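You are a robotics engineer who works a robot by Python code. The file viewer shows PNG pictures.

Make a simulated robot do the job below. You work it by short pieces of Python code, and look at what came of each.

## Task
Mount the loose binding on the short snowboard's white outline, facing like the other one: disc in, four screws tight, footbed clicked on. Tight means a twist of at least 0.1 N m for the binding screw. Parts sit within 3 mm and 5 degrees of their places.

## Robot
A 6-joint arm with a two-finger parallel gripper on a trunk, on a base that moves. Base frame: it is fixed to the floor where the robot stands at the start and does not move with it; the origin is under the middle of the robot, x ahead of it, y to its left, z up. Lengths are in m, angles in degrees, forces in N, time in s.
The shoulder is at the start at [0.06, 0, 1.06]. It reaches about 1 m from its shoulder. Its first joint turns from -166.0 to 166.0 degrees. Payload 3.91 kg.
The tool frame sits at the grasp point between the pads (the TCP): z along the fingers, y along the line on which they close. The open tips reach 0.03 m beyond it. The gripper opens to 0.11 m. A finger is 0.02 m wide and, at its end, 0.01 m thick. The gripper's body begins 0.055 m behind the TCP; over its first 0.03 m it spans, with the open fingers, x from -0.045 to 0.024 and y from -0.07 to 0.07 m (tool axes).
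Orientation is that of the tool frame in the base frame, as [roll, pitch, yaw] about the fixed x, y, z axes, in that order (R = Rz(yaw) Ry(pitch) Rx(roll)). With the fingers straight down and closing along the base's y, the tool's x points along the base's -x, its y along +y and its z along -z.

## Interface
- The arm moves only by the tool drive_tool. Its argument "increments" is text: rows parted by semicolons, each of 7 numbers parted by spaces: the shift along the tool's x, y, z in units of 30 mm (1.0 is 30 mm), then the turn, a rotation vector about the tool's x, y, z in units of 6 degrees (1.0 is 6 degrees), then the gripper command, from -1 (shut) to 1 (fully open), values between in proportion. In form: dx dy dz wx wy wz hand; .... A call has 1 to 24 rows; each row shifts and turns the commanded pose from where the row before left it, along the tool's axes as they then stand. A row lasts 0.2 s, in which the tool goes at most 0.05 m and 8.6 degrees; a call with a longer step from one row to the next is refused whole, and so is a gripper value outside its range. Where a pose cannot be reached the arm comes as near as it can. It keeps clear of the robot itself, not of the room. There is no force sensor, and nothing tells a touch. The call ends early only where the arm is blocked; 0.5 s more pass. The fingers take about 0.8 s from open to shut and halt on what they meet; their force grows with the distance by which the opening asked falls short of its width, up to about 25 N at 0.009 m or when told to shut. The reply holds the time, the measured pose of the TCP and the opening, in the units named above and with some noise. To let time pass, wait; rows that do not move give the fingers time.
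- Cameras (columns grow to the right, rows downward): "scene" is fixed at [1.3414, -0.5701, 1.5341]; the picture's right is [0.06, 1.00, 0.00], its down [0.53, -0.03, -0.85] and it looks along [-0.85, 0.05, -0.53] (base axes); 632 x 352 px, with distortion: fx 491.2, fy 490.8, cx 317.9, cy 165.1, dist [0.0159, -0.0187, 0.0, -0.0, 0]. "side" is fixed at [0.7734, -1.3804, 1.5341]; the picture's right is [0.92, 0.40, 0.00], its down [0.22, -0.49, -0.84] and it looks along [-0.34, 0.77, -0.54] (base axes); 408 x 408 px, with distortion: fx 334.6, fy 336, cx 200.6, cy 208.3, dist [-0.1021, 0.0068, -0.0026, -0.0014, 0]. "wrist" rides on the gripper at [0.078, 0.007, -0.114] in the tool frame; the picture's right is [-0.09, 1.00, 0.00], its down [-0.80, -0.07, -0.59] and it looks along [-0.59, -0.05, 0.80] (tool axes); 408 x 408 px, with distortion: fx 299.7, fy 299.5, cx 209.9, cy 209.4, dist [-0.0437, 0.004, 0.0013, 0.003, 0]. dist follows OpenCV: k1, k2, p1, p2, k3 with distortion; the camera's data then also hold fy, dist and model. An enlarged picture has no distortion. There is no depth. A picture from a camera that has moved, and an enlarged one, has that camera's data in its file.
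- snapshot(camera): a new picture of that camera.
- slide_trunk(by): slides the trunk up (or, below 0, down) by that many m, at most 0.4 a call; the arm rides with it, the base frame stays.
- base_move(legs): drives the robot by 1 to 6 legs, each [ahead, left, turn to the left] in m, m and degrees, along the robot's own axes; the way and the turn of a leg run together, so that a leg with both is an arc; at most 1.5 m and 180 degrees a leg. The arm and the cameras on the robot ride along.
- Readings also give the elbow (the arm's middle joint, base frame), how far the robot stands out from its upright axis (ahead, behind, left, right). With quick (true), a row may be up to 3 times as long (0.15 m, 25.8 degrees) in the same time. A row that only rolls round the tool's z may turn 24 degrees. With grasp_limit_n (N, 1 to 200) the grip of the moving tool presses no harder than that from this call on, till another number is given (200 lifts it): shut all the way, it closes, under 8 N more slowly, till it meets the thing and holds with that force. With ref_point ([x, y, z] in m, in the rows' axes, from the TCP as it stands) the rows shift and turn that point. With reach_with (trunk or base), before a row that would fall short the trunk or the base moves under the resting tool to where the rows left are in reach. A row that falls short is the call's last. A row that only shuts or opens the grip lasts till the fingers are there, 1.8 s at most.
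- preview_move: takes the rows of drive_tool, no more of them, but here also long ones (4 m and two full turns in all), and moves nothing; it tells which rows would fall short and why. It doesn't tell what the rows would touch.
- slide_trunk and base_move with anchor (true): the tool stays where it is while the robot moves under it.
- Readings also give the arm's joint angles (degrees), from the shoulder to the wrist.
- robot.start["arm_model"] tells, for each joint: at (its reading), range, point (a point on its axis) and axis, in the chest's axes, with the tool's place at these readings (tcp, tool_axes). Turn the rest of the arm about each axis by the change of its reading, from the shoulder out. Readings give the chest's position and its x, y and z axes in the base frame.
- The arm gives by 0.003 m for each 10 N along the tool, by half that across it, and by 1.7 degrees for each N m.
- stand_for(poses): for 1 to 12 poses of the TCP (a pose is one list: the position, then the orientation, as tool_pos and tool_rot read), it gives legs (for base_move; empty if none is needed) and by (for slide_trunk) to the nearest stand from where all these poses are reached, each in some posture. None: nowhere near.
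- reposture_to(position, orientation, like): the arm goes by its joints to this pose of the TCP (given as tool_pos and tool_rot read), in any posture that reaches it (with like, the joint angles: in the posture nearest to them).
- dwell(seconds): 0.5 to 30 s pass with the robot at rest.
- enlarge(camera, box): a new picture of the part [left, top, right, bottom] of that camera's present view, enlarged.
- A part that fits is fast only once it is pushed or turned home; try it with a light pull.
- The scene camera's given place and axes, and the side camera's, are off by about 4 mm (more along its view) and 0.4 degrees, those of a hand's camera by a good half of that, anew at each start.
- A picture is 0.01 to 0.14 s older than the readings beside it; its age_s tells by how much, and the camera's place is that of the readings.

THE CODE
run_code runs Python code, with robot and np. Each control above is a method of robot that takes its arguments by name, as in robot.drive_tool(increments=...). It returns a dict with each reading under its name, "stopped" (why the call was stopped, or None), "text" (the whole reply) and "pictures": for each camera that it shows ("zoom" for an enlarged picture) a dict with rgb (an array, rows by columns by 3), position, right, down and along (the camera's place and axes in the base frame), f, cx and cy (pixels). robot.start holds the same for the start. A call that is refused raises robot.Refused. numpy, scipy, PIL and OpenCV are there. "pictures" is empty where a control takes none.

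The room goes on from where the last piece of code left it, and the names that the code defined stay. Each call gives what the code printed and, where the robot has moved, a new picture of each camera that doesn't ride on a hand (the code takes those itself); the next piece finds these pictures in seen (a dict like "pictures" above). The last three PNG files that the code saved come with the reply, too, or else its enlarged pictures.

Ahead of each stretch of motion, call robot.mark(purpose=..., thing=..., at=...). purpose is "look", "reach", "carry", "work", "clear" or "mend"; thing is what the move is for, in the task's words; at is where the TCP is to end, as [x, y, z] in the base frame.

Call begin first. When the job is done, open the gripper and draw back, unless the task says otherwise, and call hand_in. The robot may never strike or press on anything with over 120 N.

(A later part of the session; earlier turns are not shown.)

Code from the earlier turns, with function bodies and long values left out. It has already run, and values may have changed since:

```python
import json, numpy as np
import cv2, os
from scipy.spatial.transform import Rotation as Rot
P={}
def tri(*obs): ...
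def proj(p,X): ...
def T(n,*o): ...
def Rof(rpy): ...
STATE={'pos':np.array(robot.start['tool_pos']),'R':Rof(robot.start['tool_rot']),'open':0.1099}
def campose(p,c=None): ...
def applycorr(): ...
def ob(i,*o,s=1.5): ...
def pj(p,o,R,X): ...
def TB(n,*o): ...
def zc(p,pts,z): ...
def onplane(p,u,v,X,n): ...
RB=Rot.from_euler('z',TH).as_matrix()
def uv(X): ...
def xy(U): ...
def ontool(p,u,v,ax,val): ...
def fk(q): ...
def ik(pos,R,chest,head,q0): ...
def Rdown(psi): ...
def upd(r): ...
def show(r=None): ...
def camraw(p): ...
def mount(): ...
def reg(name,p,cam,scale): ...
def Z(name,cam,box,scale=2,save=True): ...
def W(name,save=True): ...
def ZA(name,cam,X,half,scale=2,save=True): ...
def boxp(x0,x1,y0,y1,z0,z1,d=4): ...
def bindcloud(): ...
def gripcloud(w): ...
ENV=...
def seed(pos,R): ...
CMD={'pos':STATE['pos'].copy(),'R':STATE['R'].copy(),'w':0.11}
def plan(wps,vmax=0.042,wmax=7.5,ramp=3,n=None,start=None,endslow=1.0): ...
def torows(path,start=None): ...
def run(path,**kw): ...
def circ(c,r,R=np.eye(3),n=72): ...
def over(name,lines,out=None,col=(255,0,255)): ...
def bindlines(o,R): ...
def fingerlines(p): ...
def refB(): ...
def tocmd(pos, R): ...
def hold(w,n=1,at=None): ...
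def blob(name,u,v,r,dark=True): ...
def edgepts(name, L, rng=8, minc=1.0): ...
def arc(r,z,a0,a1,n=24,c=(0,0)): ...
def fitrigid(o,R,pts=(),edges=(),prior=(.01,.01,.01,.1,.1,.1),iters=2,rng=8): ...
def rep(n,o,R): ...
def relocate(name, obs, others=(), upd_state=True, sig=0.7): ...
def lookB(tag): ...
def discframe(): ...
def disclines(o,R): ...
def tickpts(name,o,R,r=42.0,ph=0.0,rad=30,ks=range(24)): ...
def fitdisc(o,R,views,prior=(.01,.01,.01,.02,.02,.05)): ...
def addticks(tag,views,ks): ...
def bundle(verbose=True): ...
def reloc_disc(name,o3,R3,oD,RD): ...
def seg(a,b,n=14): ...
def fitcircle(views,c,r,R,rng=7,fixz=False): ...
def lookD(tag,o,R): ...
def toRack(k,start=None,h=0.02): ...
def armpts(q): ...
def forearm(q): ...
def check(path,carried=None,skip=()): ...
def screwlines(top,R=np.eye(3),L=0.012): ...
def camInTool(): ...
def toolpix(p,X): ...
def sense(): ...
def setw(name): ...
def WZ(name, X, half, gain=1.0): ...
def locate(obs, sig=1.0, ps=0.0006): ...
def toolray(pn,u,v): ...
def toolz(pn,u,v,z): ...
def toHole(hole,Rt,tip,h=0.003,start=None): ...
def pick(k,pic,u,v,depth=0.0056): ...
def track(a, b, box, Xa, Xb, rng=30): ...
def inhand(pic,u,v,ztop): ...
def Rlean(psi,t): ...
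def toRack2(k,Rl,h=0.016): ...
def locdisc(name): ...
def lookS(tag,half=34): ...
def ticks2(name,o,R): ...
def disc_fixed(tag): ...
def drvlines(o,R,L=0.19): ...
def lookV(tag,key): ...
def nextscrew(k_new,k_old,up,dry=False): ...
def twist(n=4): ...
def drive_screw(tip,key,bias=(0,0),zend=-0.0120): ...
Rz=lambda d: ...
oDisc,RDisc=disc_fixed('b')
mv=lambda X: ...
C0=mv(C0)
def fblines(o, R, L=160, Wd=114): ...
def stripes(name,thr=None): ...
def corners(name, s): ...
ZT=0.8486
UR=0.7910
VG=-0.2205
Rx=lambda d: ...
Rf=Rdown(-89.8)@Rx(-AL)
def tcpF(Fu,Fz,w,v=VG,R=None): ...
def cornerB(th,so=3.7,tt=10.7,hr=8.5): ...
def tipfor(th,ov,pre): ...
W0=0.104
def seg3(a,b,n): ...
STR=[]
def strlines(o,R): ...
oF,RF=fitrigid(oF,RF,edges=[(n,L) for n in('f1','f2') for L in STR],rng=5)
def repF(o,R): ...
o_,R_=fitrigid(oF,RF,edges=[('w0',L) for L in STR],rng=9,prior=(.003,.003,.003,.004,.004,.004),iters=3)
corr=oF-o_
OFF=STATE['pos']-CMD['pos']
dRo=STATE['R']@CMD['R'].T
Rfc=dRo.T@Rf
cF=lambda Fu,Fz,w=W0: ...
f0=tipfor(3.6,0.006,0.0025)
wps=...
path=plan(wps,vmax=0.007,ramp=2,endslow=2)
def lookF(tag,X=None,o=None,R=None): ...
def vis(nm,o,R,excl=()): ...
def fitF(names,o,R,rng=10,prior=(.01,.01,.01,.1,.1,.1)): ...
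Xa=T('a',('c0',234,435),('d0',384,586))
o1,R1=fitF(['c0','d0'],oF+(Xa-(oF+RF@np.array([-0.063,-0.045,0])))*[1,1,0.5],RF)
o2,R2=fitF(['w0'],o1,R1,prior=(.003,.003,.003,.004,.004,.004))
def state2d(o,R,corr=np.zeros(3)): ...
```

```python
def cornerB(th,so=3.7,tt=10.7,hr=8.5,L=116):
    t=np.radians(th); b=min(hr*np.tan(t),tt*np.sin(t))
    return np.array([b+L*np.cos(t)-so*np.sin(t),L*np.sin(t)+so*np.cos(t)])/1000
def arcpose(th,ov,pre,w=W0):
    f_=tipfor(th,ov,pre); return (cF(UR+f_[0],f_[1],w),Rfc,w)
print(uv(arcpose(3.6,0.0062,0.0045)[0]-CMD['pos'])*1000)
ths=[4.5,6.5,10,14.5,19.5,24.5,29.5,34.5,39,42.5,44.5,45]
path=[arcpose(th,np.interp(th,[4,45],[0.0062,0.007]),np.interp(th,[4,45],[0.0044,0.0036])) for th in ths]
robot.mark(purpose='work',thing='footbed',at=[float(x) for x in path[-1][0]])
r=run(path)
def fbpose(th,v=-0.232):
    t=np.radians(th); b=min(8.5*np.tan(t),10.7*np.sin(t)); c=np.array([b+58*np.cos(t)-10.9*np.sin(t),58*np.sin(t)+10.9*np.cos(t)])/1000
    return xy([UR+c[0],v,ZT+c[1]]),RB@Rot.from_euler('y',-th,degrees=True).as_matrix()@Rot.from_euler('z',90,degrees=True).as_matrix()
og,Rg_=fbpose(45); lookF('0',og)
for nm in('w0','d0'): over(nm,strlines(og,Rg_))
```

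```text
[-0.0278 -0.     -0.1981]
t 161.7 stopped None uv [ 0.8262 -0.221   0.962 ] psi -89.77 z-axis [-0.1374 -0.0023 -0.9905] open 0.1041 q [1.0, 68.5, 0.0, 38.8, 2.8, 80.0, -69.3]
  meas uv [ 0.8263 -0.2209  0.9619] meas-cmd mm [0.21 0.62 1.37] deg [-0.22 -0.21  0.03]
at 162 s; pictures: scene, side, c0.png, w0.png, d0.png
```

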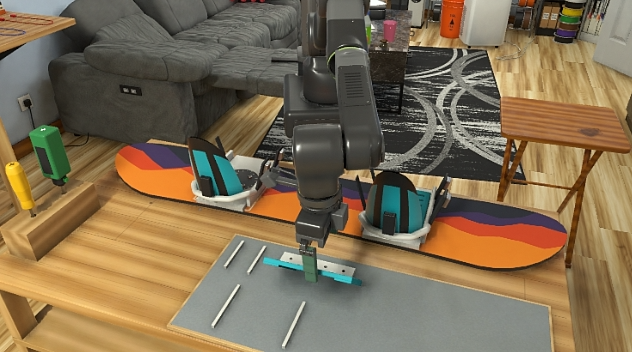

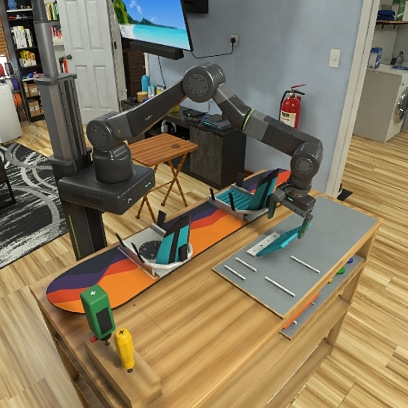

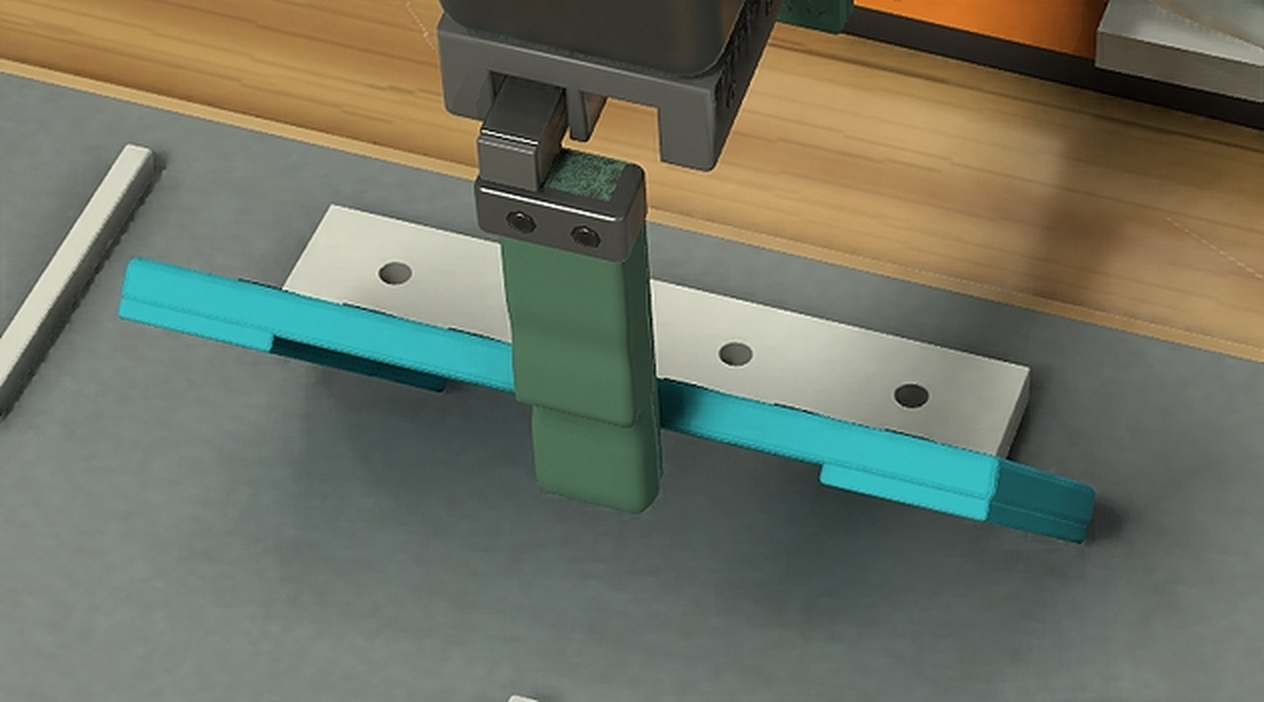

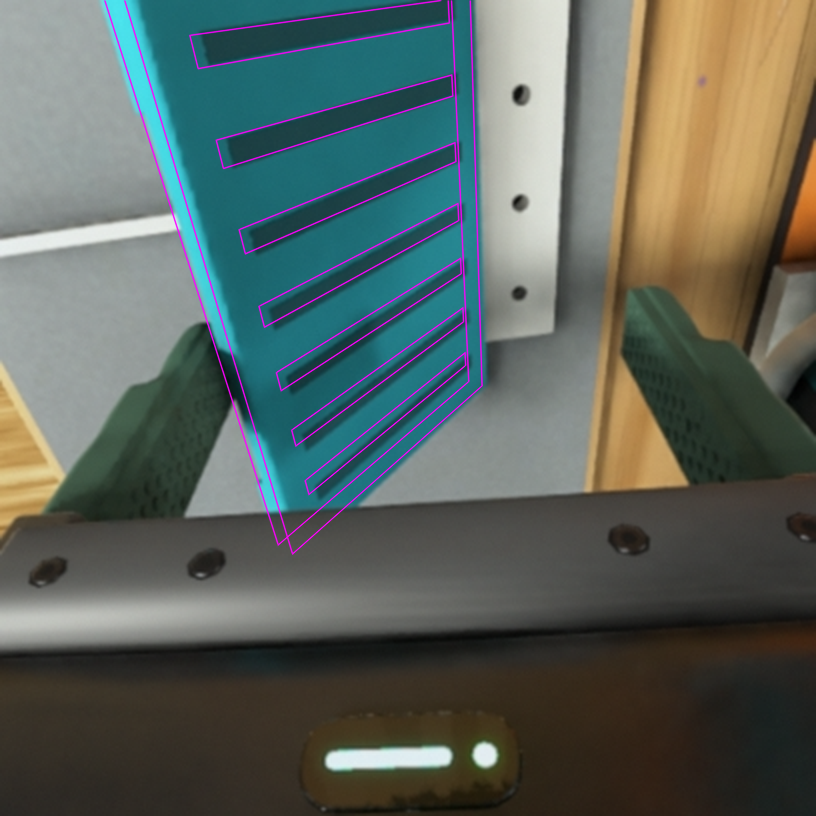

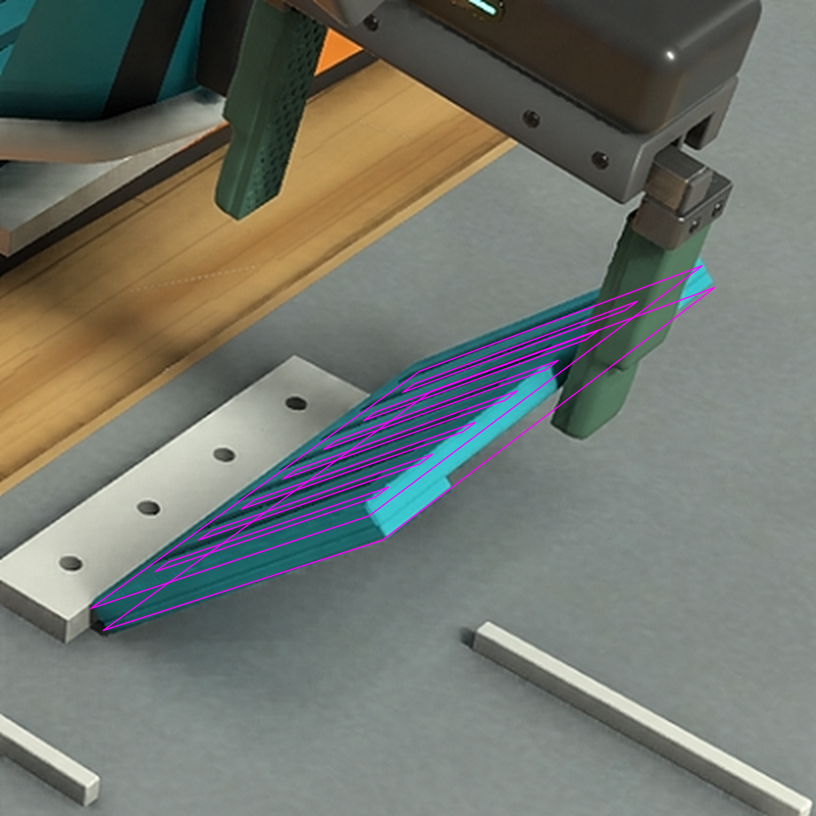

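```python
o1,R1=fitF(['w0'],*fbpose(47),rng=12); state2d(o1,R1)
t_=np.radians(82); s_=112; tg=xy([UR+(10.6+s_*np.cos(t_)-7.2*np.sin(t_)+0.5)/1000,VG,ZT+(s_*np.sin(t_)+7.2*np.cos(t_))/1000])-OFF
p0=CMD['pos'].copy(); print(uv(tg-p0)*1000)
fr=[0.1,0.3,0.55,0.8,0.95,1,1,1,1]; ws=[0.096,0.086,0.075,0.063,0.051,0.039,0.028,0.018,0.011]
path=[(p0+f_*(tg-p0),Rfc,w_) for f_,w_ in zip(fr,ws)]+[(tg,Rfc,0.0)]
robot.mark(purpose='reach',thing='footbed',at=[float(x) for x in tg])
r=run(path)
og,Rg_=fbpose(82); lookF('0',og)
for nm in('w0','d0','c0'): over(nm,strlines(og,Rg_)[7:])
```

```text
fit rms 0.17 n 136 pt res []
fit rms 0.17 n 136 pt res []
fb [ 829.5 -232.7  900.7] x axis [-0.004  1.     0.001] y axis [-0.692 -0.002 -0.722] tilt 46.2
near bottom [   6.5 -232.7    2.9]
near top [  -1.2 -232.8   10.3]
far under corner [  83.5 -222.5   88.7]
far tip [  83.8 -220.8   76.3] open 0.1041
[-16.5784   0.1652  -0.1962]
t 164.4 stopped None uv [ 0.8119 -0.221   0.9625] psi -89.67 z-axis [-0.1426 -0.0043 -0.9898] open 0.0074 q [0.5, 66.5, 0.0, 43.2, 2.9, 77.9, -69.0]
  meas uv [ 0.8117 -0.2206  0.9614] meas-cmd mm [2.17 0.7  1.04] deg [-0.31  0.11  0.17]
at 164 s; pictures: scene, side, w0.png, d0.png, c0.png
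```

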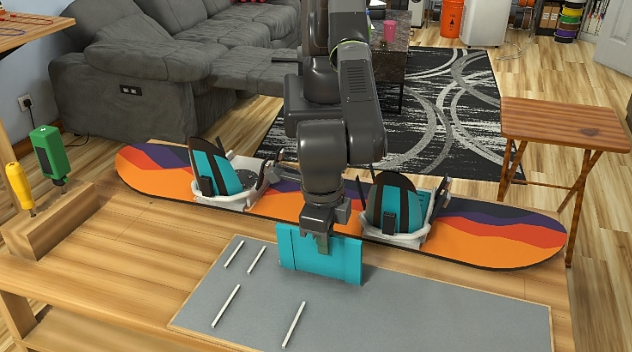

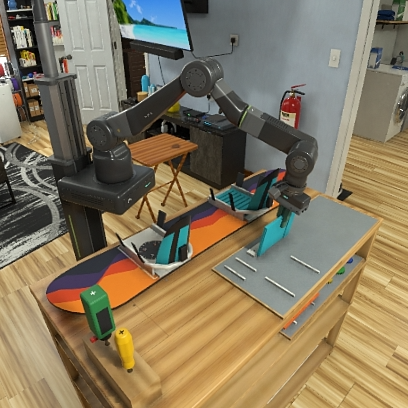

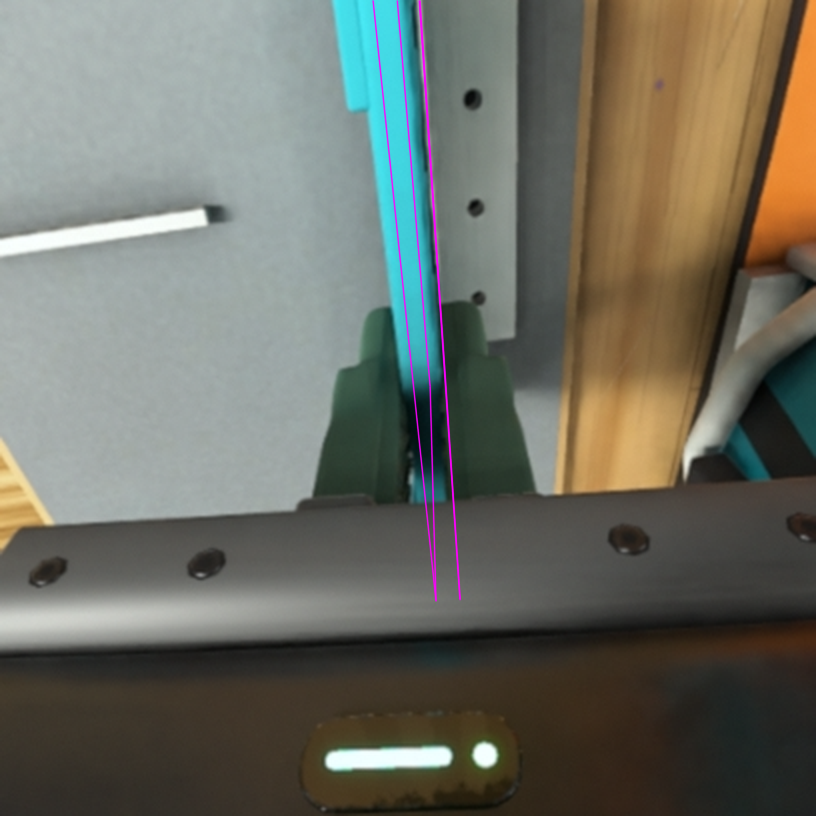

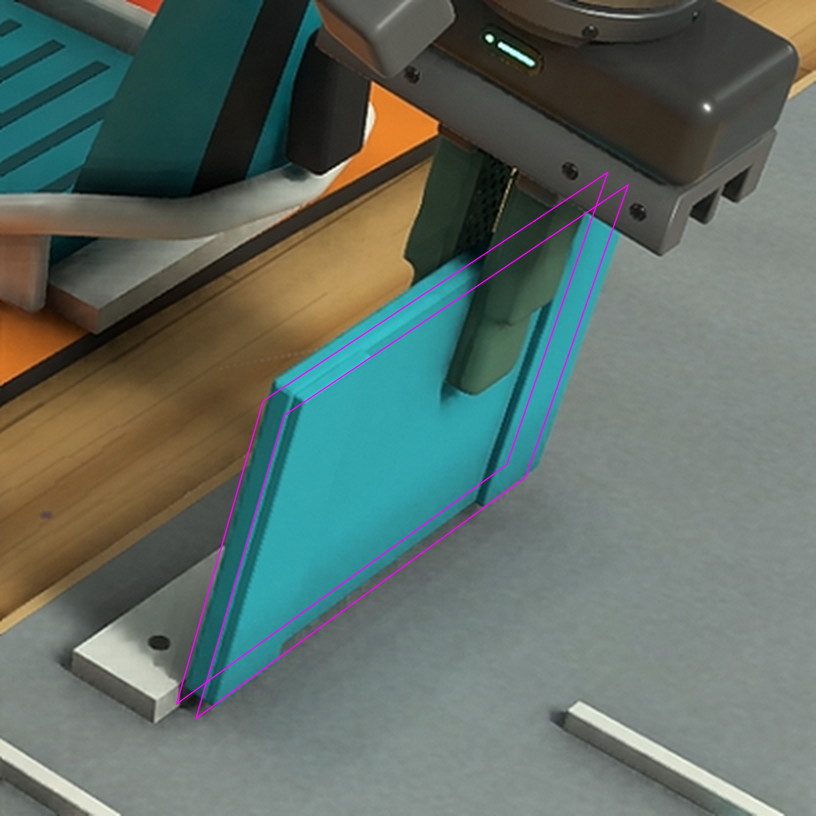

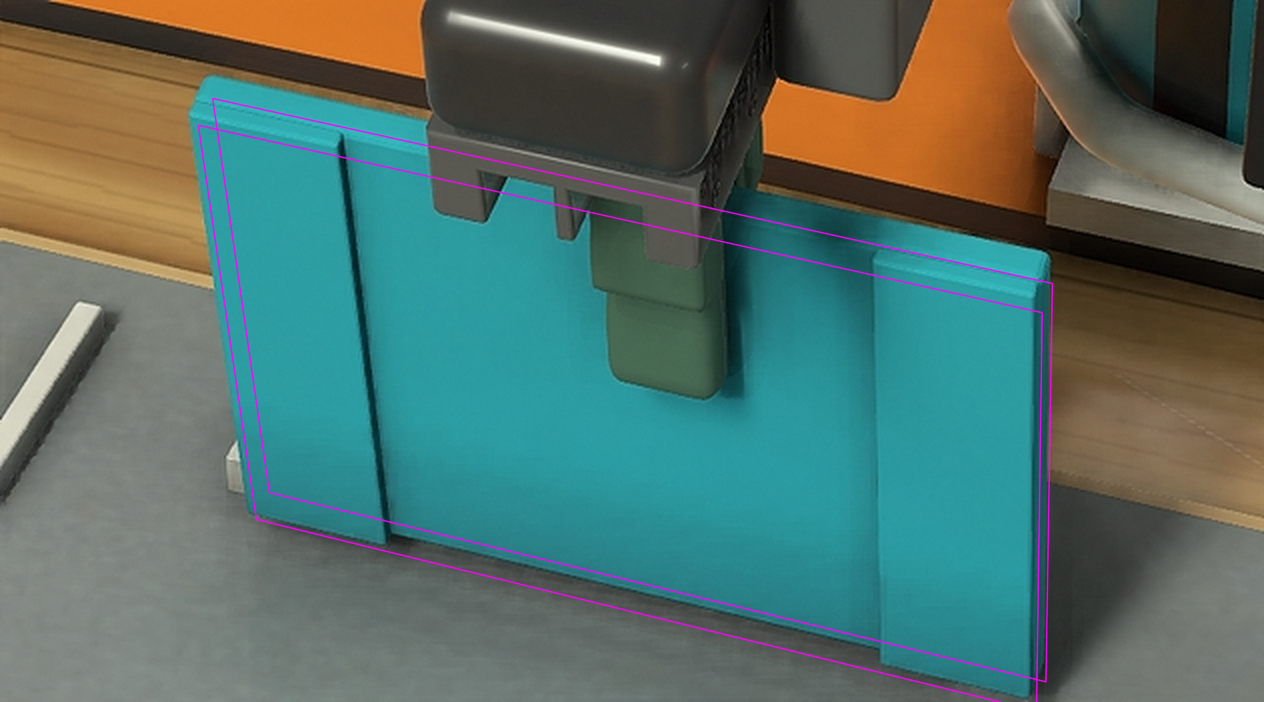

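```python
ZA('c1','scene',og,64); ZA('d1','side',og,36)
TT=11.5
pts=[('c1',190,115,(-80,-58,-TT)),('c1',340,147,(-50,-58,-TT)),('c1',249,513,(-80,58,-TT)),('c1',386,545,(-50,58,-TT)),('c1',874,263,(50,-58,-TT)),('c1',1035,297,(80,-58,-TT)),('c1',881,663,(50,58,-TT)),('c1',1030,698,(80,58,-TT)),('c1',207,73,(-80,-58,0)),('c1',1050,252,(80,-58,0)),
 ('d1',273,381,(-80,-58,0)),('d1',301,403,(-80,-58,-TT)),('d1',213,707,(-80,58,-TT)),('d1',184,686,(-80,58,0)),('d1',283,653,(-50,58,-TT)),('d1',489,506,(50,58,-TT)),('d1',540,468,(80,58,-TT))]
# these pixels were read in c0/d0, whose boxes are the same
pts=[({'c1':'c0','d1':'d0'}[n],u,v,X) for n,u,v,X in pts]
o1,R1=fitrigid(og+[0,0,0.005],Rg_,pts=pts); repF(o1,R1)
def fbl(o,R,TT=11.5,ts=7.8):
    f=lambda Q:np.array(Q,float)/1000@R.T+o
    out=[f([(80,58,z),(80,-58,z),(-80,-58,z),(-80,58,z),(80,58,z)]) for z in(0,-ts)]
    for s in(-1,1): out.append(f([(s*80,58,-TT),(s*80,-58,-TT),(s*50,-58,-TT),(s*50,58,-TT),(s*80,58,-TT)]))
    return out
for nm in('c0','d0','w0'): over(nm,fbl(o1,R1),'o_'+nm)
HF_o=STATE['R'].T@(o1-STATE['pos']); HF_R=STATE['R'].T@R1; print('in hand',HF_o*1000,HF_R.round(3))
```

```text
fit rms 2.1 n 40 pt res [-7.5 -0.5 -3.9  0.5 -0.8  0.3  4.2  2.2 -4.4 -0.6  1.4  1.3  0.9  1.6
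  5.1  3.1 -0.9 -3.4  3.  -2.6  0.5 -3.6  7.6 -1.4 -0.9  1.8 -3.9 -1.5
 -4.8  6.7 -5.9  1.1  0.4 -3.6]
fb [ 800.  -231.7  915.4] x axis [-0.004  1.     0.004] y axis [-0.154  0.003 -0.988] tilt 81.1
in hand [10.8203  5.1005 47.2478] [[-1.    -0.007 -0.   ]
 [-0.     0.011  1.   ]
 [-0.007  1.    -0.011]]
at 164 s; pictures: o_c0.png, o_d0.png, o_w0.png
```

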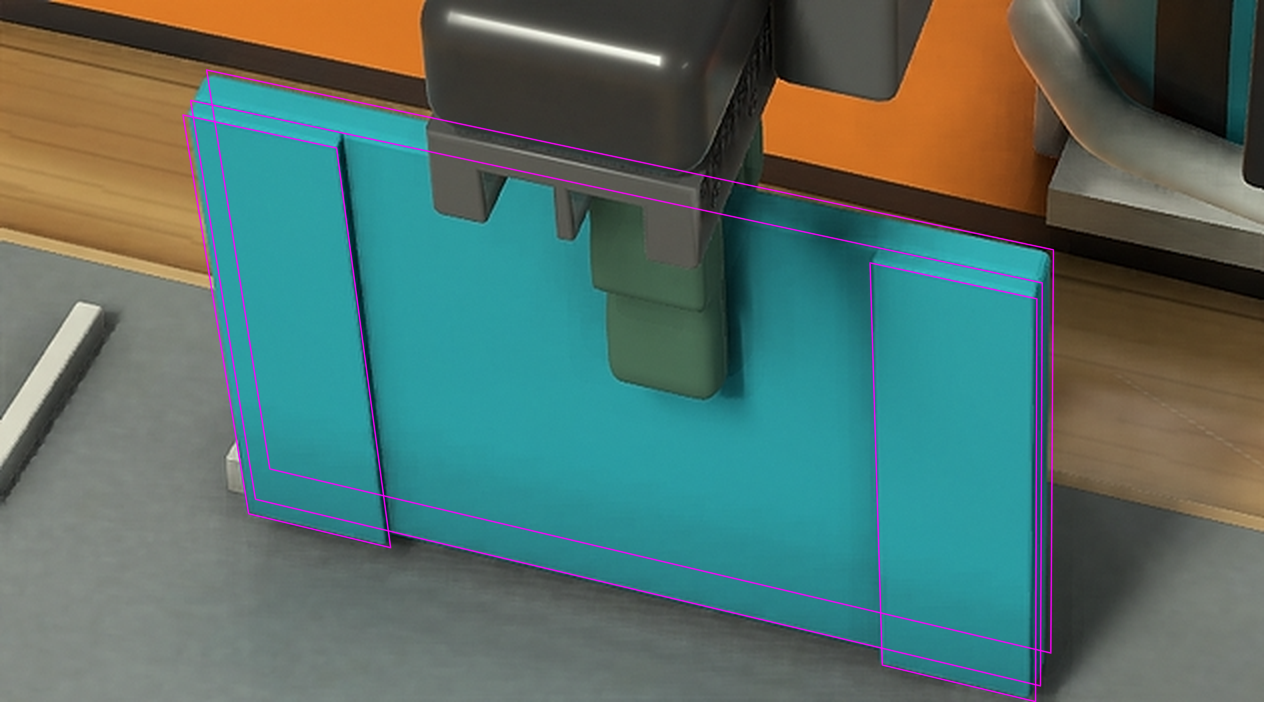

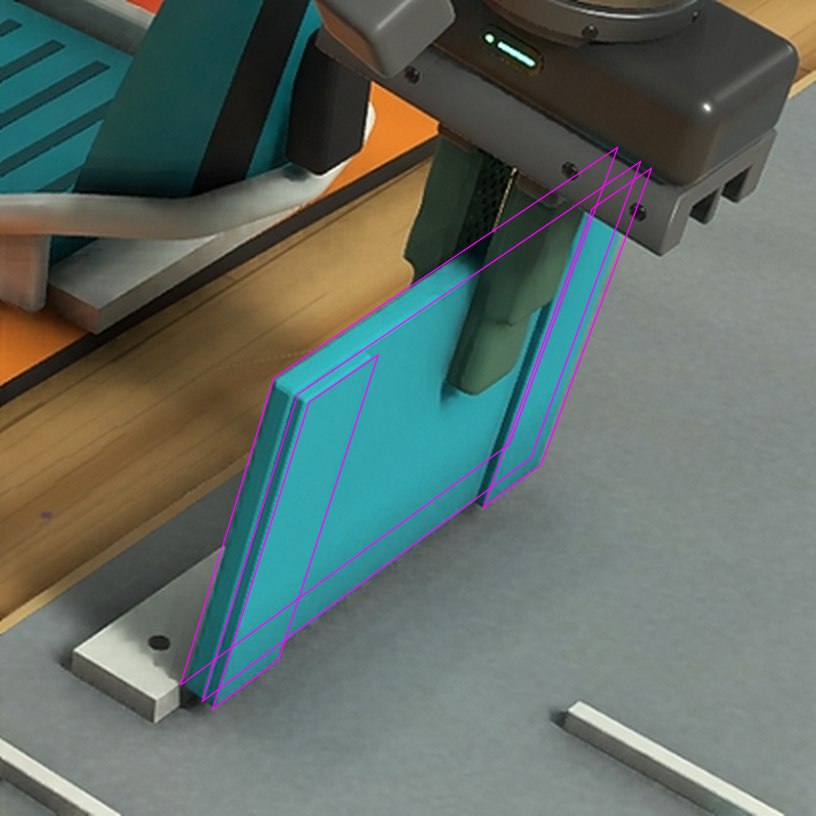

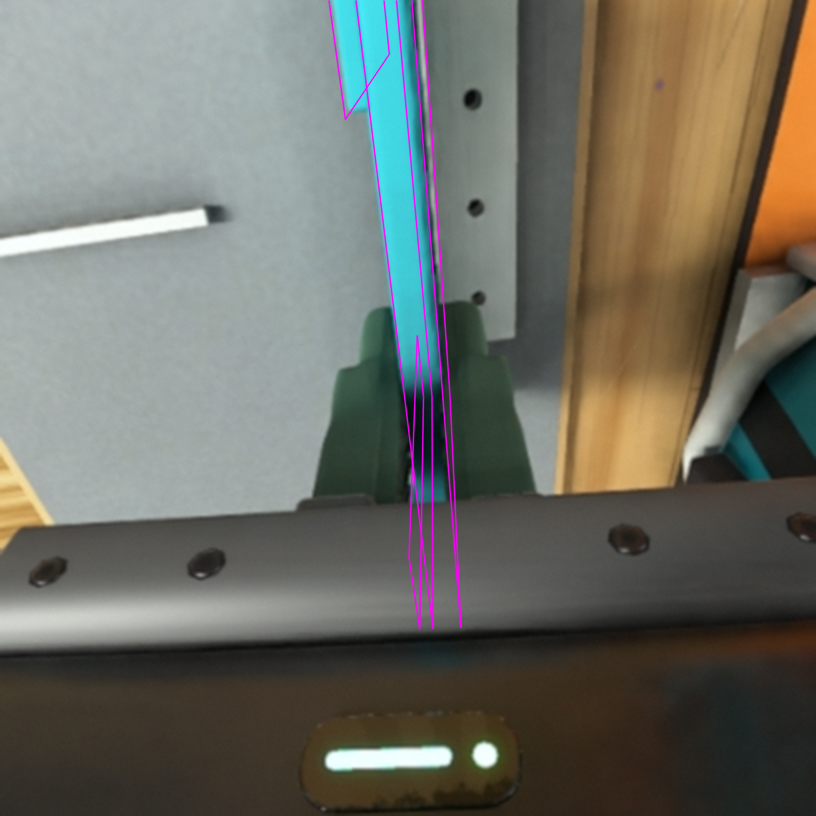

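```python
CM=C0+RB@np.array([0,0.400,0]); 
ZA('m2','side',CM+[0,0,0.02],36); ZA('m1','scene',CM+[0,0,0.02],60)
om,Rm=CM+[0,0,0.0217],RB.copy()
for nm in('m1','m2'): over(nm,strlines(om,Rm)[:8]+bindlines(CM+xy([-0.0002,0.0006,0]),RB),'o_'+nm)
```

```text
at 164 s; pictures: m1.png, o_m1.png, o_m2.png
```

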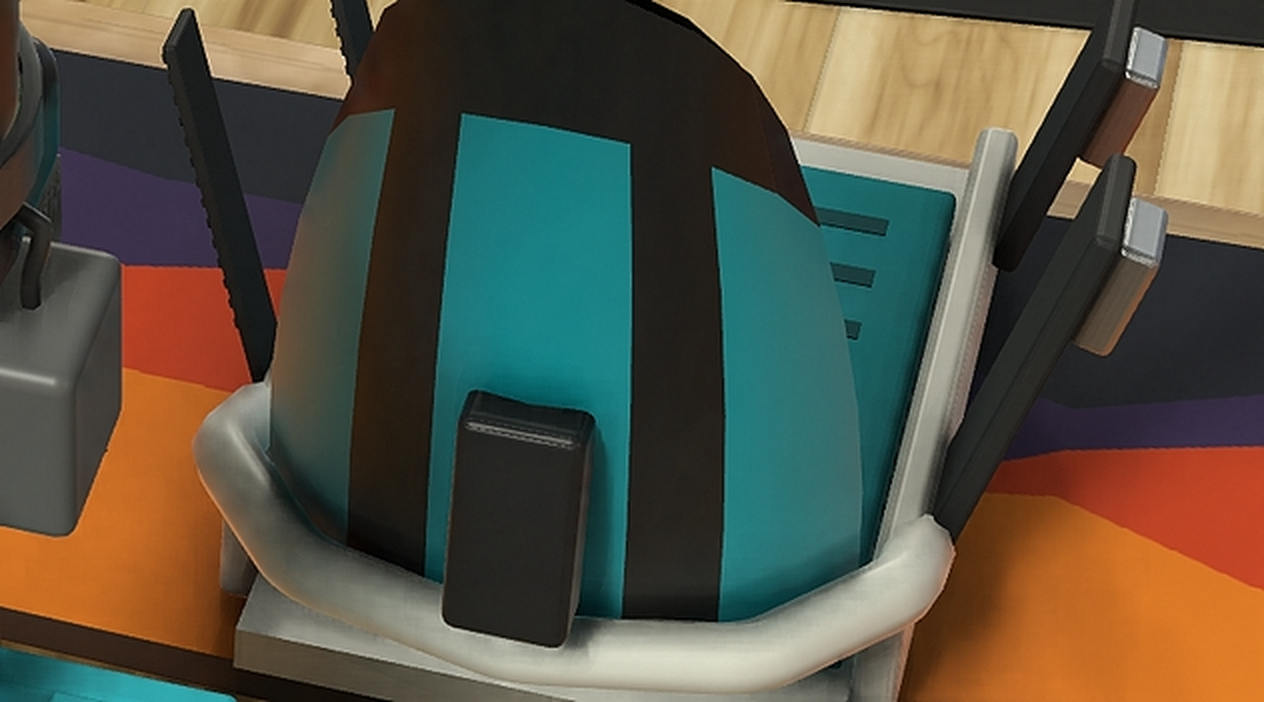

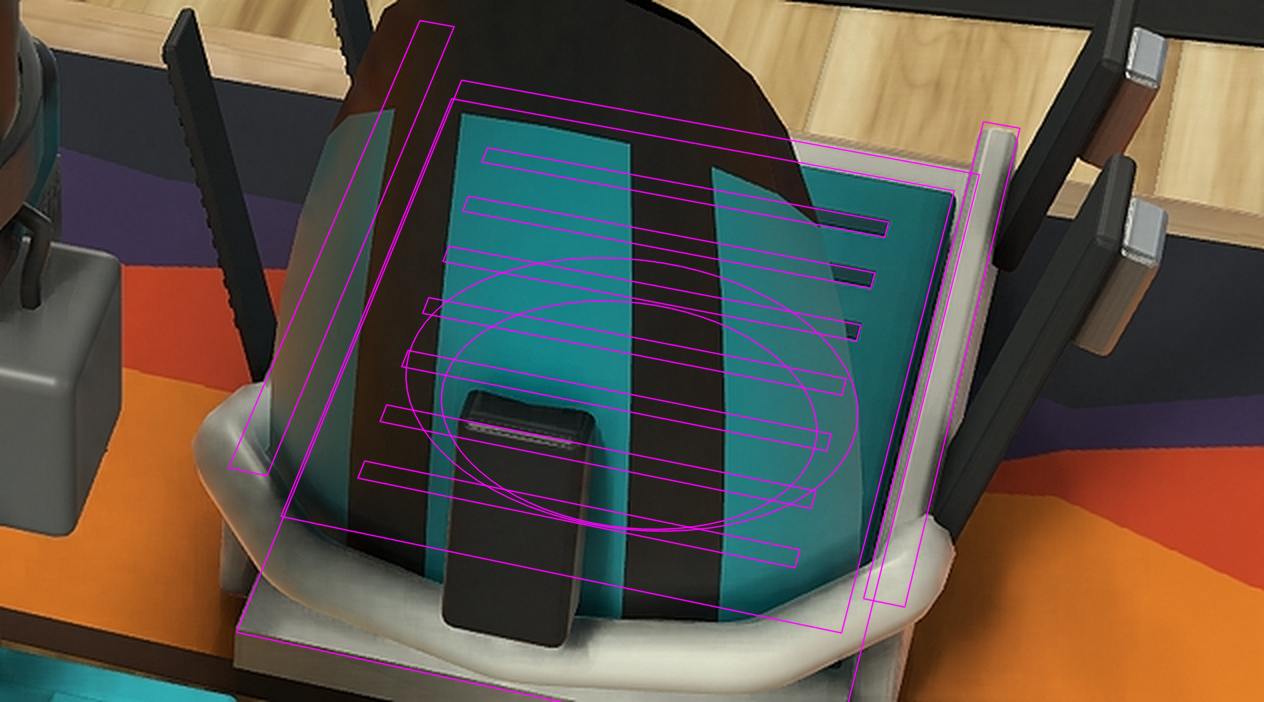

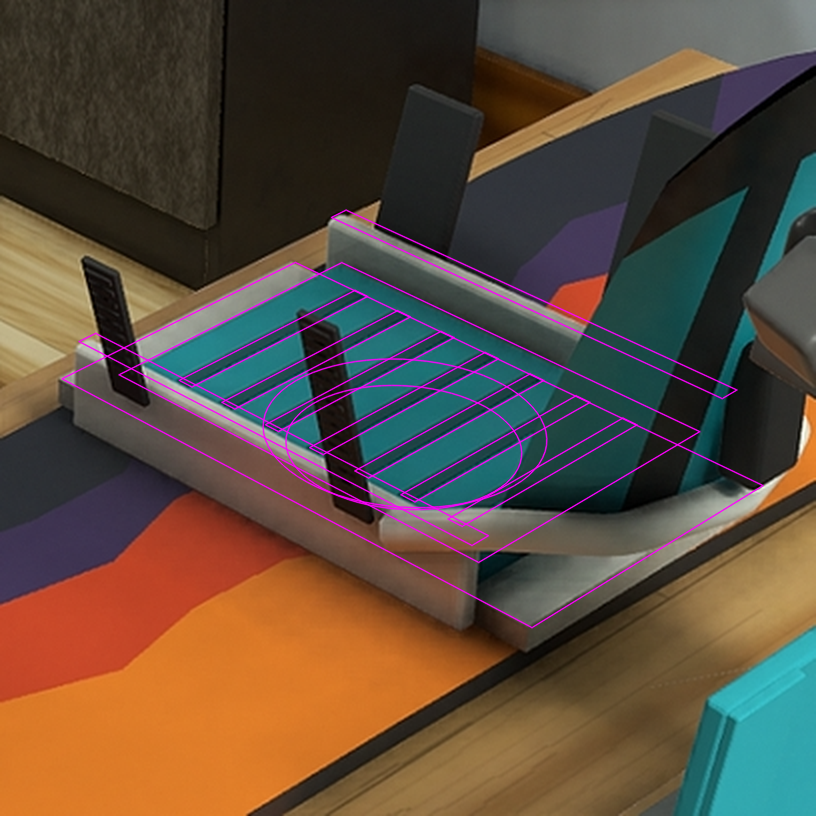

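```python
Em=[]
for k_ in range(-3,2):
    for s_ in(-3,3): Em.append(('m2',seg3([20*k_+s_,-15,0],[20*k_+s_,38 if k_<1 else 10,0],7)))
for k_ in range(-3,0):
    Em.append(('m1',seg3([20*k_-1.5,45,0],[20*k_+1.5,45,0],3)))
    Em.append(('m2',seg3([20*k_-1.5,45,0],[20*k_+1.5,45,0],3)))
for k_ in(-3,-2):
    for s_ in(-3,3): Em.append(('m1',seg3([20*k_+s_,35,0],[20*k_+s_,43,0],4)))
om,Rm=fitrigid(om,Rm,edges=Em,rng=4,prior=(.01,.01,.01,.002,.002,.01)); print('mounted fb rel',uv(om-CM)*1000,np.degrees(Rot.from_matrix(RB.T@Rm).as_rotvec()))
oBn=C0+xy([-0.0002,0.0005,0])   # the new binding's centre on the board
HF_o=np.array([10.8,4.5,47.2])/1000; HF_R=Rot.from_euler('y',-0.3,degrees=True).as_matrix()@np.array([[-1,0,0],[0,0,1],[0,1,0.]]); print(HF_R.round(3))
LOADF=np.vstack([boxp(-80,80,-58,58,-8,0),boxp(-80,-50,-58,58,-11.5,-8),boxp(50,80,-58,58,-11.5,-8)])@HF_R.T+HF_o
def standpose(th,gap,up,x=0.0):
    # footbed leaning at th, its lower top-face corner 'gap' off the A wall, its lowest corner 'up' over the plate
    t=np.radians(th); R=RB@Rx(-th)
    o=oBn+RB@np.array([x,0.060-gap-0.058*np.cos(t),0.010+up+0.0115*np.cos(t)+0.058*np.sin(t)]); return o,R
def toolfor(o,R): Rt=R@HF_R.T; return o-Rt@HF_o,Rt
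pS,RS=toolfor(*standpose(82,0.004,0.007)); print(uv(pS),(RB.T@RS).round(3))
p0=CMD['pos']; RS0=RS
Rm_=lambda psi:Rdown(psi)@Rx(-8)
wps=[(p0+xy([0.002,0,0.02]),None,None),(xy([0.79,-0.26,1.03]),Rm_(-103),None),(xy([0.70,-0.33,1.08]),Rm_(-140),None),(xy([0.585,-0.41,1.095]),Rm_(-174),None),(pS+xy([-0.008,-0.003,0.112]),RS,None),(pS+xy([-0.005,-0.003,0.05]),RS,None),(pS+xy([-0.001,0,0]),RS,None)]
ENV.pop('fb',None)
fine=plan(wps,vmax=0.008,wmax=2,ramp=1); check(fine,LOADF); check(fine[:-12],LOADF)
path=plan(wps,vmax=0.036,wmax=7,ramp=3,endslow=1.5); print(len(path))
```

```text
fit rms 0.42 n 105 pt res []
mounted fb rel [-1.273   0.0426 21.2898] [-0.009   0.0049 -0.014 ]
[[-1.    -0.005  0.   ]
 [ 0.     0.     1.   ]
 [-0.005  1.     0.   ]]
[ 0.5658 -0.4889  0.9706] [[-1.    -0.    -0.005]
 [-0.001  0.99   0.139]
 [ 0.005  0.139 -0.99 ]]
clearances {('grip', 'mounted'): (0.0647, 3), ('load', 'new'): (0.0042, 73), ('grip', 'new'): (0.0348, 73)} ik err 0.0 q end [ 27.  38.   0. 103.  12.  41. -14.]
clearances {('grip', 'mounted'): (0.0647, 3), ('load', 'new'): (0.0305, 52)} ik err 0.0 q end [ 28.  26.   0. 100.  10.  55. -11.]
22
at 164 s; pictures: none, as the robot has not moved
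```

```python
robot.mark(purpose='carry',thing='footbed',at=[float(x) for x in pS])
r=run(path)
og=STATE['pos']+STATE['R']@HF_o; Rg_=STATE['R']@HF_R
W('w0'); ZA('d0','side',og-[0,0,0.02],40); ZA('c0','scene',og-[0,0,0.02],76)
for nm in('w0','d0','c0'): over(nm,fbl(og,Rg_)[:1]+strlines(og,Rg_)[:7]+bindlines(oBn,RB)[:1],'o_'+nm)
```

```text
t 169.1 stopped None uv [ 0.5657 -0.4879  0.9735] psi -179.87 z-axis [-0.0055  0.1357 -0.9907] open 0.0072 q [27.0, 37.1, 0.0, 102.8, 11.7, 41.5, -13.3]
  meas uv [ 0.566  -0.4882  0.9735] meas-cmd mm [1.2  0.66 2.87] deg [-0.21 -0.06  0.05]
at 169 s; pictures: scene, side, o_w0.png, o_d0.png, o_c0.png
```

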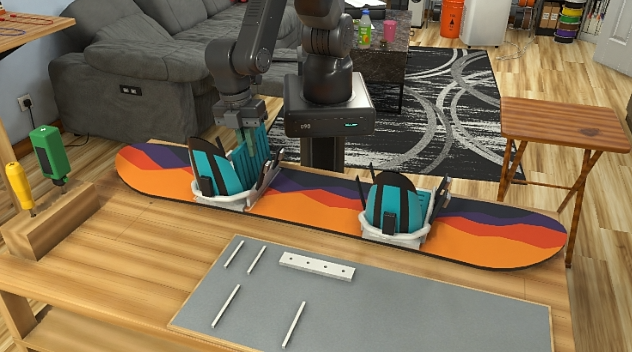

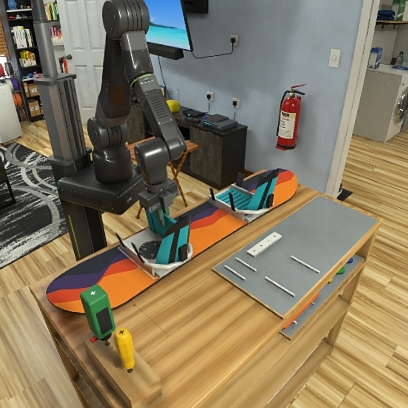

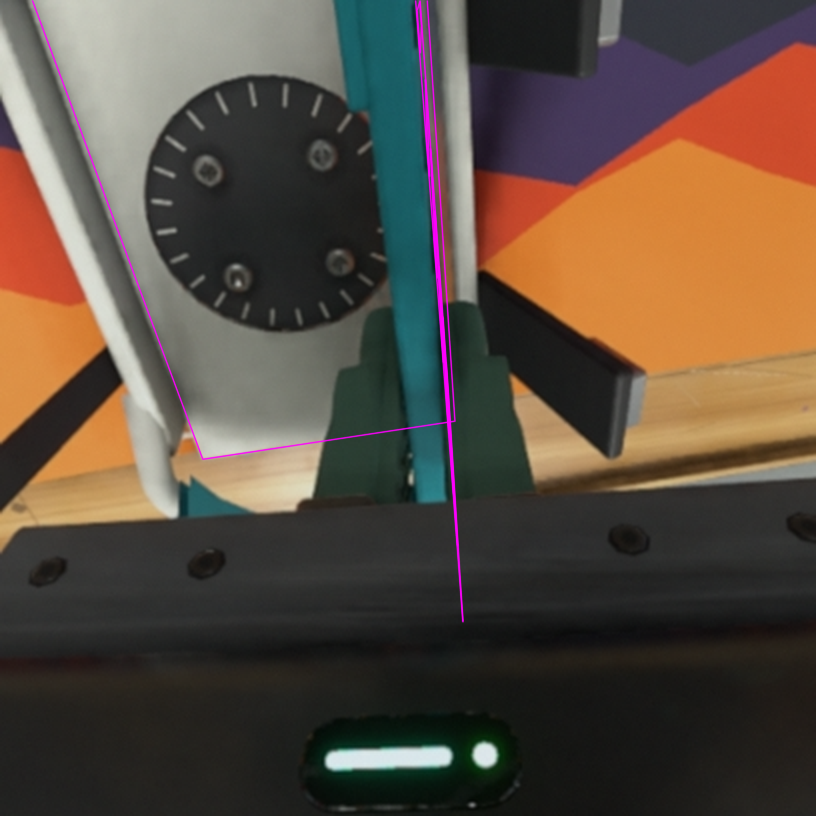

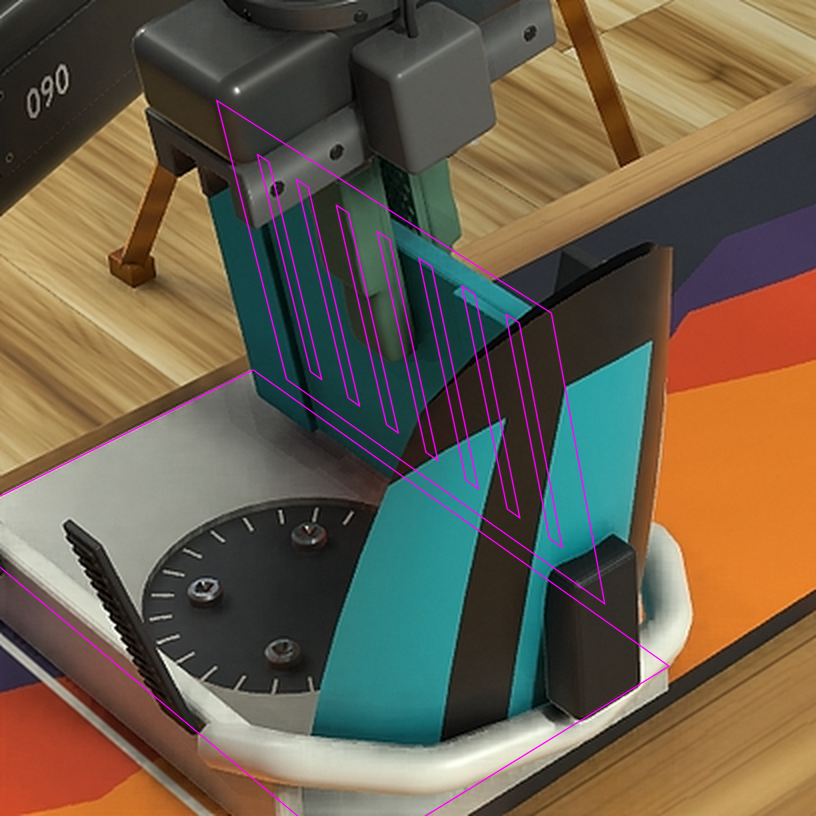

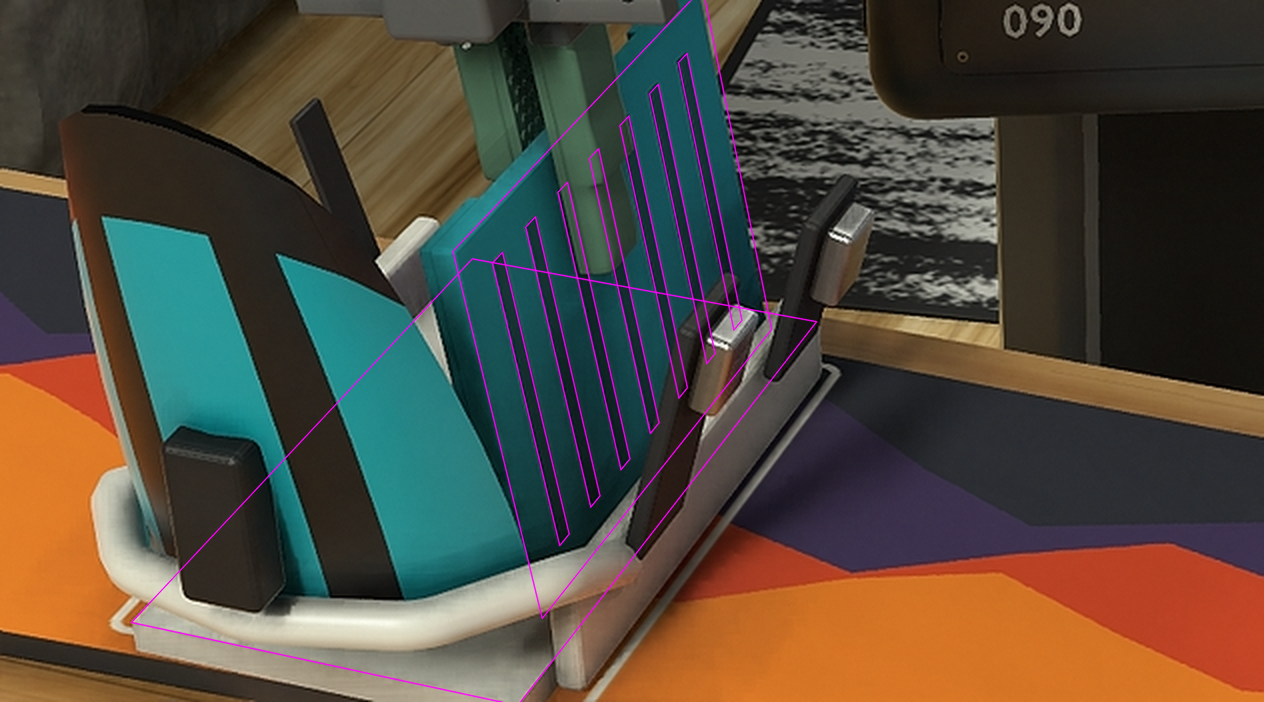

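```python
WZ('wd',oDisc,80); os.remove('wd.png'); locdisc('wd')
og=STATE['pos']+STATE['R']@HF_o; Rg_=STATE['R']@HF_R
def repB(o,R):
    print('fb in binding mm',(uv(o-oBn)*1000).round(2),'rot',Rot.from_matrix(RB.T@R).as_euler('xyz',degrees=True).round(2))
    for nm,X in {'toe low top-corner':(-80,58,0),'heel low top-corner':(80,58,0),'toe standoff':(-80,58,-11.5),'heel standoff':(80,58,-11.5),'free under corner':(-10,-58,-8)}.items(): print('  ',nm,(uv(o+R@np.array(X)/1000-oBn)*1000).round(1))
repB(og,Rg_)
ZA('c1','scene',og-[0,0,0.005],60)
E=[]
for k_,(ya,yb) in {3:(-40,40),2:(-40,40),1:(0,40),0:(5,38),-1:(5,25),-2:(-40,10),-3:(-40,10)}.items():
    for s_ in(-3,3): E.append(('c1',seg3([20*k_+s_,ya,0],[20*k_+s_,yb,0],7)))
for k_ in(3,2,-2,-3): E.append(('c1',seg3([20*k_-1,-45,0],[20*k_+1,-45,0],3)))
for k_ in(3,2,1): E.append(('c1',seg3([20*k_-1,45,0],[20*k_+1,45,0],3)))
E+= [('d0',seg3([-80,-20,-11.3],[-80,50,-11.3],8)),('d0',seg3([-76,58,-11.3],[-54,58,-11.3],4)),('d0',seg3([-40,58,-7.7],[-15,58,-7.7],4))]
o1,R1=fitrigid(og,Rg_,edges=E,rng=5,prior=(.003,.001,.003,.005,.01,.005)); repB(o1,R1)
over('c1',strlines(o1,R1)[:7]+fbl(o1,R1)[:1])
ZA('d1','side',oBn+xy([0,0,0.01]),38); over('d1',bindlines(oBn,RB)+fbl(o1,R1)[2:3])
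```

```text
ticks 20
locate mm [0.68 0.08 0.54] deg [ 0.05 -0.02 -0.02] med res 0.22 max 0.9 off [1.88 0.75 3.41]
fb in binding mm [ 0.94 48.54 79.4 ] rot [-82.17  -0.08   0.02]
   toe low top-corner [-79.   56.4  21.8]
   heel low top-corner [81.  56.5 22.1]
   toe standoff [-79.   45.   20.3]
   heel standoff [81.  45.1 20.5]
   free under corner [ -9.1  32.7 135.8]
fit rms 0.31 n 141 pt res []
fb in binding mm [-0.03 48.24 79.09] rot [-82.21   0.12   0.22]
   toe low top-corner [-80.2  55.8  21.8]
   heel low top-corner [79.8 56.4 21.5]
   toe standoff [-80.1  44.4  20.2]
   heel standoff [79.9 45.  19.9]
   free under corner [ -9.8  32.4 135.5]
at 169 s; pictures: c1.png, d1.png
```

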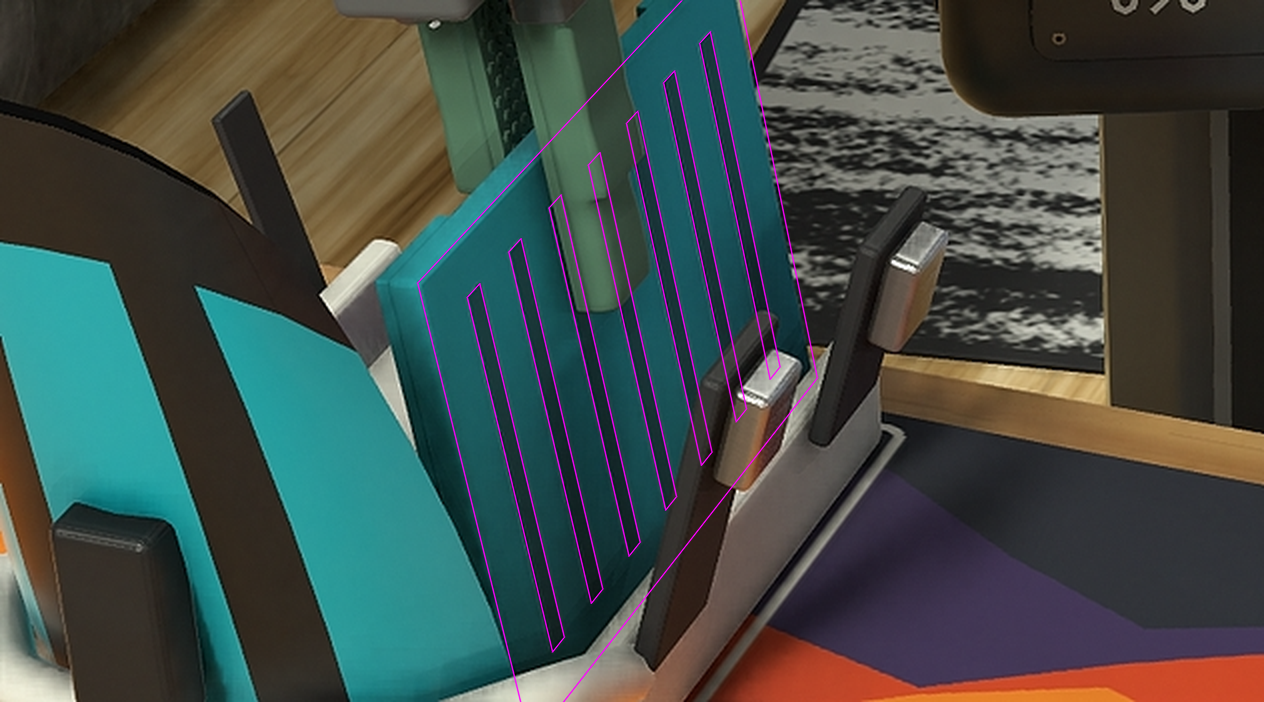

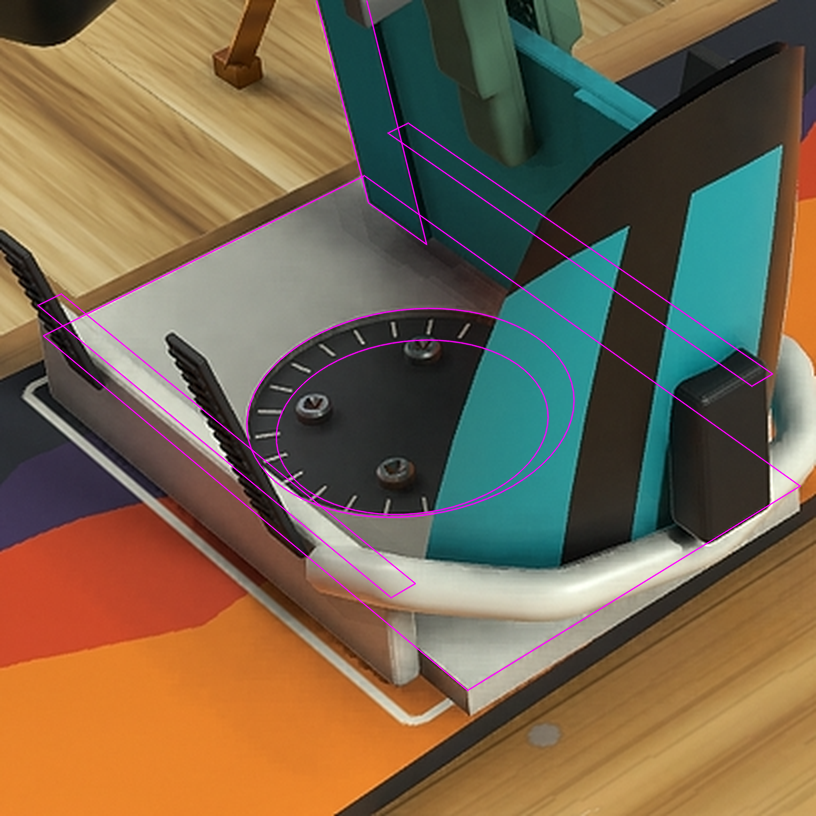

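```python
om_=(og+o1)/2; om_[2]=o1[2]; Rm2=Rot.from_matrix([Rg_,R1,R1]).mean().as_matrix()
HF_o=STATE['R'].T@(om_-STATE['pos']); HF_R=STATE['R'].T@Rm2; print(HF_o*1000)
OFF=STATE['pos']-CMD['pos']; dRo=STATE['R']@CMD['R'].T
def C(p,R): return p-OFF,dRo.T@R
pD,RD_=C(*toolfor(*standpose(78.5,0.0005,-0.0004,x=-0.0007)))
pM,RM_=C(*toolfor(*standpose(79.5,0.0012,0.003,x=-0.0007)))
path0=plan([(pM,RM_,None),(pD,RD_,None)],n=5,ramp=1.5)
XG=uv(pD+OFF-oBn)[0]; print('grip x',XG)
def fpose(s,h,al,w):
    # far fingertip s mm off the A wall, h mm over the plate
    R=Rdown(180)@Rx(-al); F=oBn+RB@np.array([XG,0.060-s/1000,0.010+h/1000])
    p,Rc_=C(F+R[:,1]*w/2-R[:,2]*0.030,R); return (p,Rc_,w)
F0=pD+OFF+dRo@RD_@np.array([0,-0.016,0.03]); q_=uv(F0-oBn)*1000; s0,h0=60-q_[1],q_[2]-10; print(s0,h0)
ss=[0.03,0.10,0.21,0.35,0.50,0.65,0.78,0.89,0.97,1.0]
path1=[(pD,RD_,0.032)]+[fpose(s0+(100-s0)*f_,h0+(62-h0)*f_**2,11.5*(1-f_),0.032+0.040*f_) for f_ in ss]
check(path1+[fpose(106,48,0,0.08),fpose(112,26.5,0,0.085),fpose(118,26.5,0,0.085)])
check([fpose(106,48,0,0.08),fpose(110,37,0,0.085)])
for p_ in path0+path1: print((uv(p_[0]+OFF-oBn)*1000).round(1),round(p_[2],3))
```

```text
[11.2838  4.3106 47.4862]
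grip x 0.010698606150393187
35.47479402429882 71.76939587763064
clearances {('grip', 'new'): (0.0009, 13)} ik err 0.0 q end [ 30.  46.   0. 105.   0.  30.  -8.]
clearances {('grip', 'new'): (0.0084, 1)} ik err 0.0 q end [ 29.  44.   0. 105.   0.  31.  -7.]
[ 11.7  37.4 124.7] 0.0
[ 11.   36.6 122.1] 0.0
[ 10.7  35.6 119.1] 0.0
[ 10.7  34.6 115.6] 0.0
[ 10.7  34.2 114.4] 0.0
[ 10.7  34.2 114.4] 0.032
[ 10.7  33.1 114.4] 0.033
[ 10.7  30.4 114.4] 0.036
[ 10.7  26.2 114.2] 0.04
[ 10.7  20.8 113.3] 0.046
[ 10.7  15.1 111.8] 0.052
[ 10.7   9.4 109.6] 0.058
[ 10.7   4.4 107.2] 0.063
[ 10.7   0.2 104.8] 0.068
[ 10.7  -2.8 102.8] 0.071
[ 10.7  -4.  102. ] 0.072
at 169 s; pictures: none, as the robot has not moved
```

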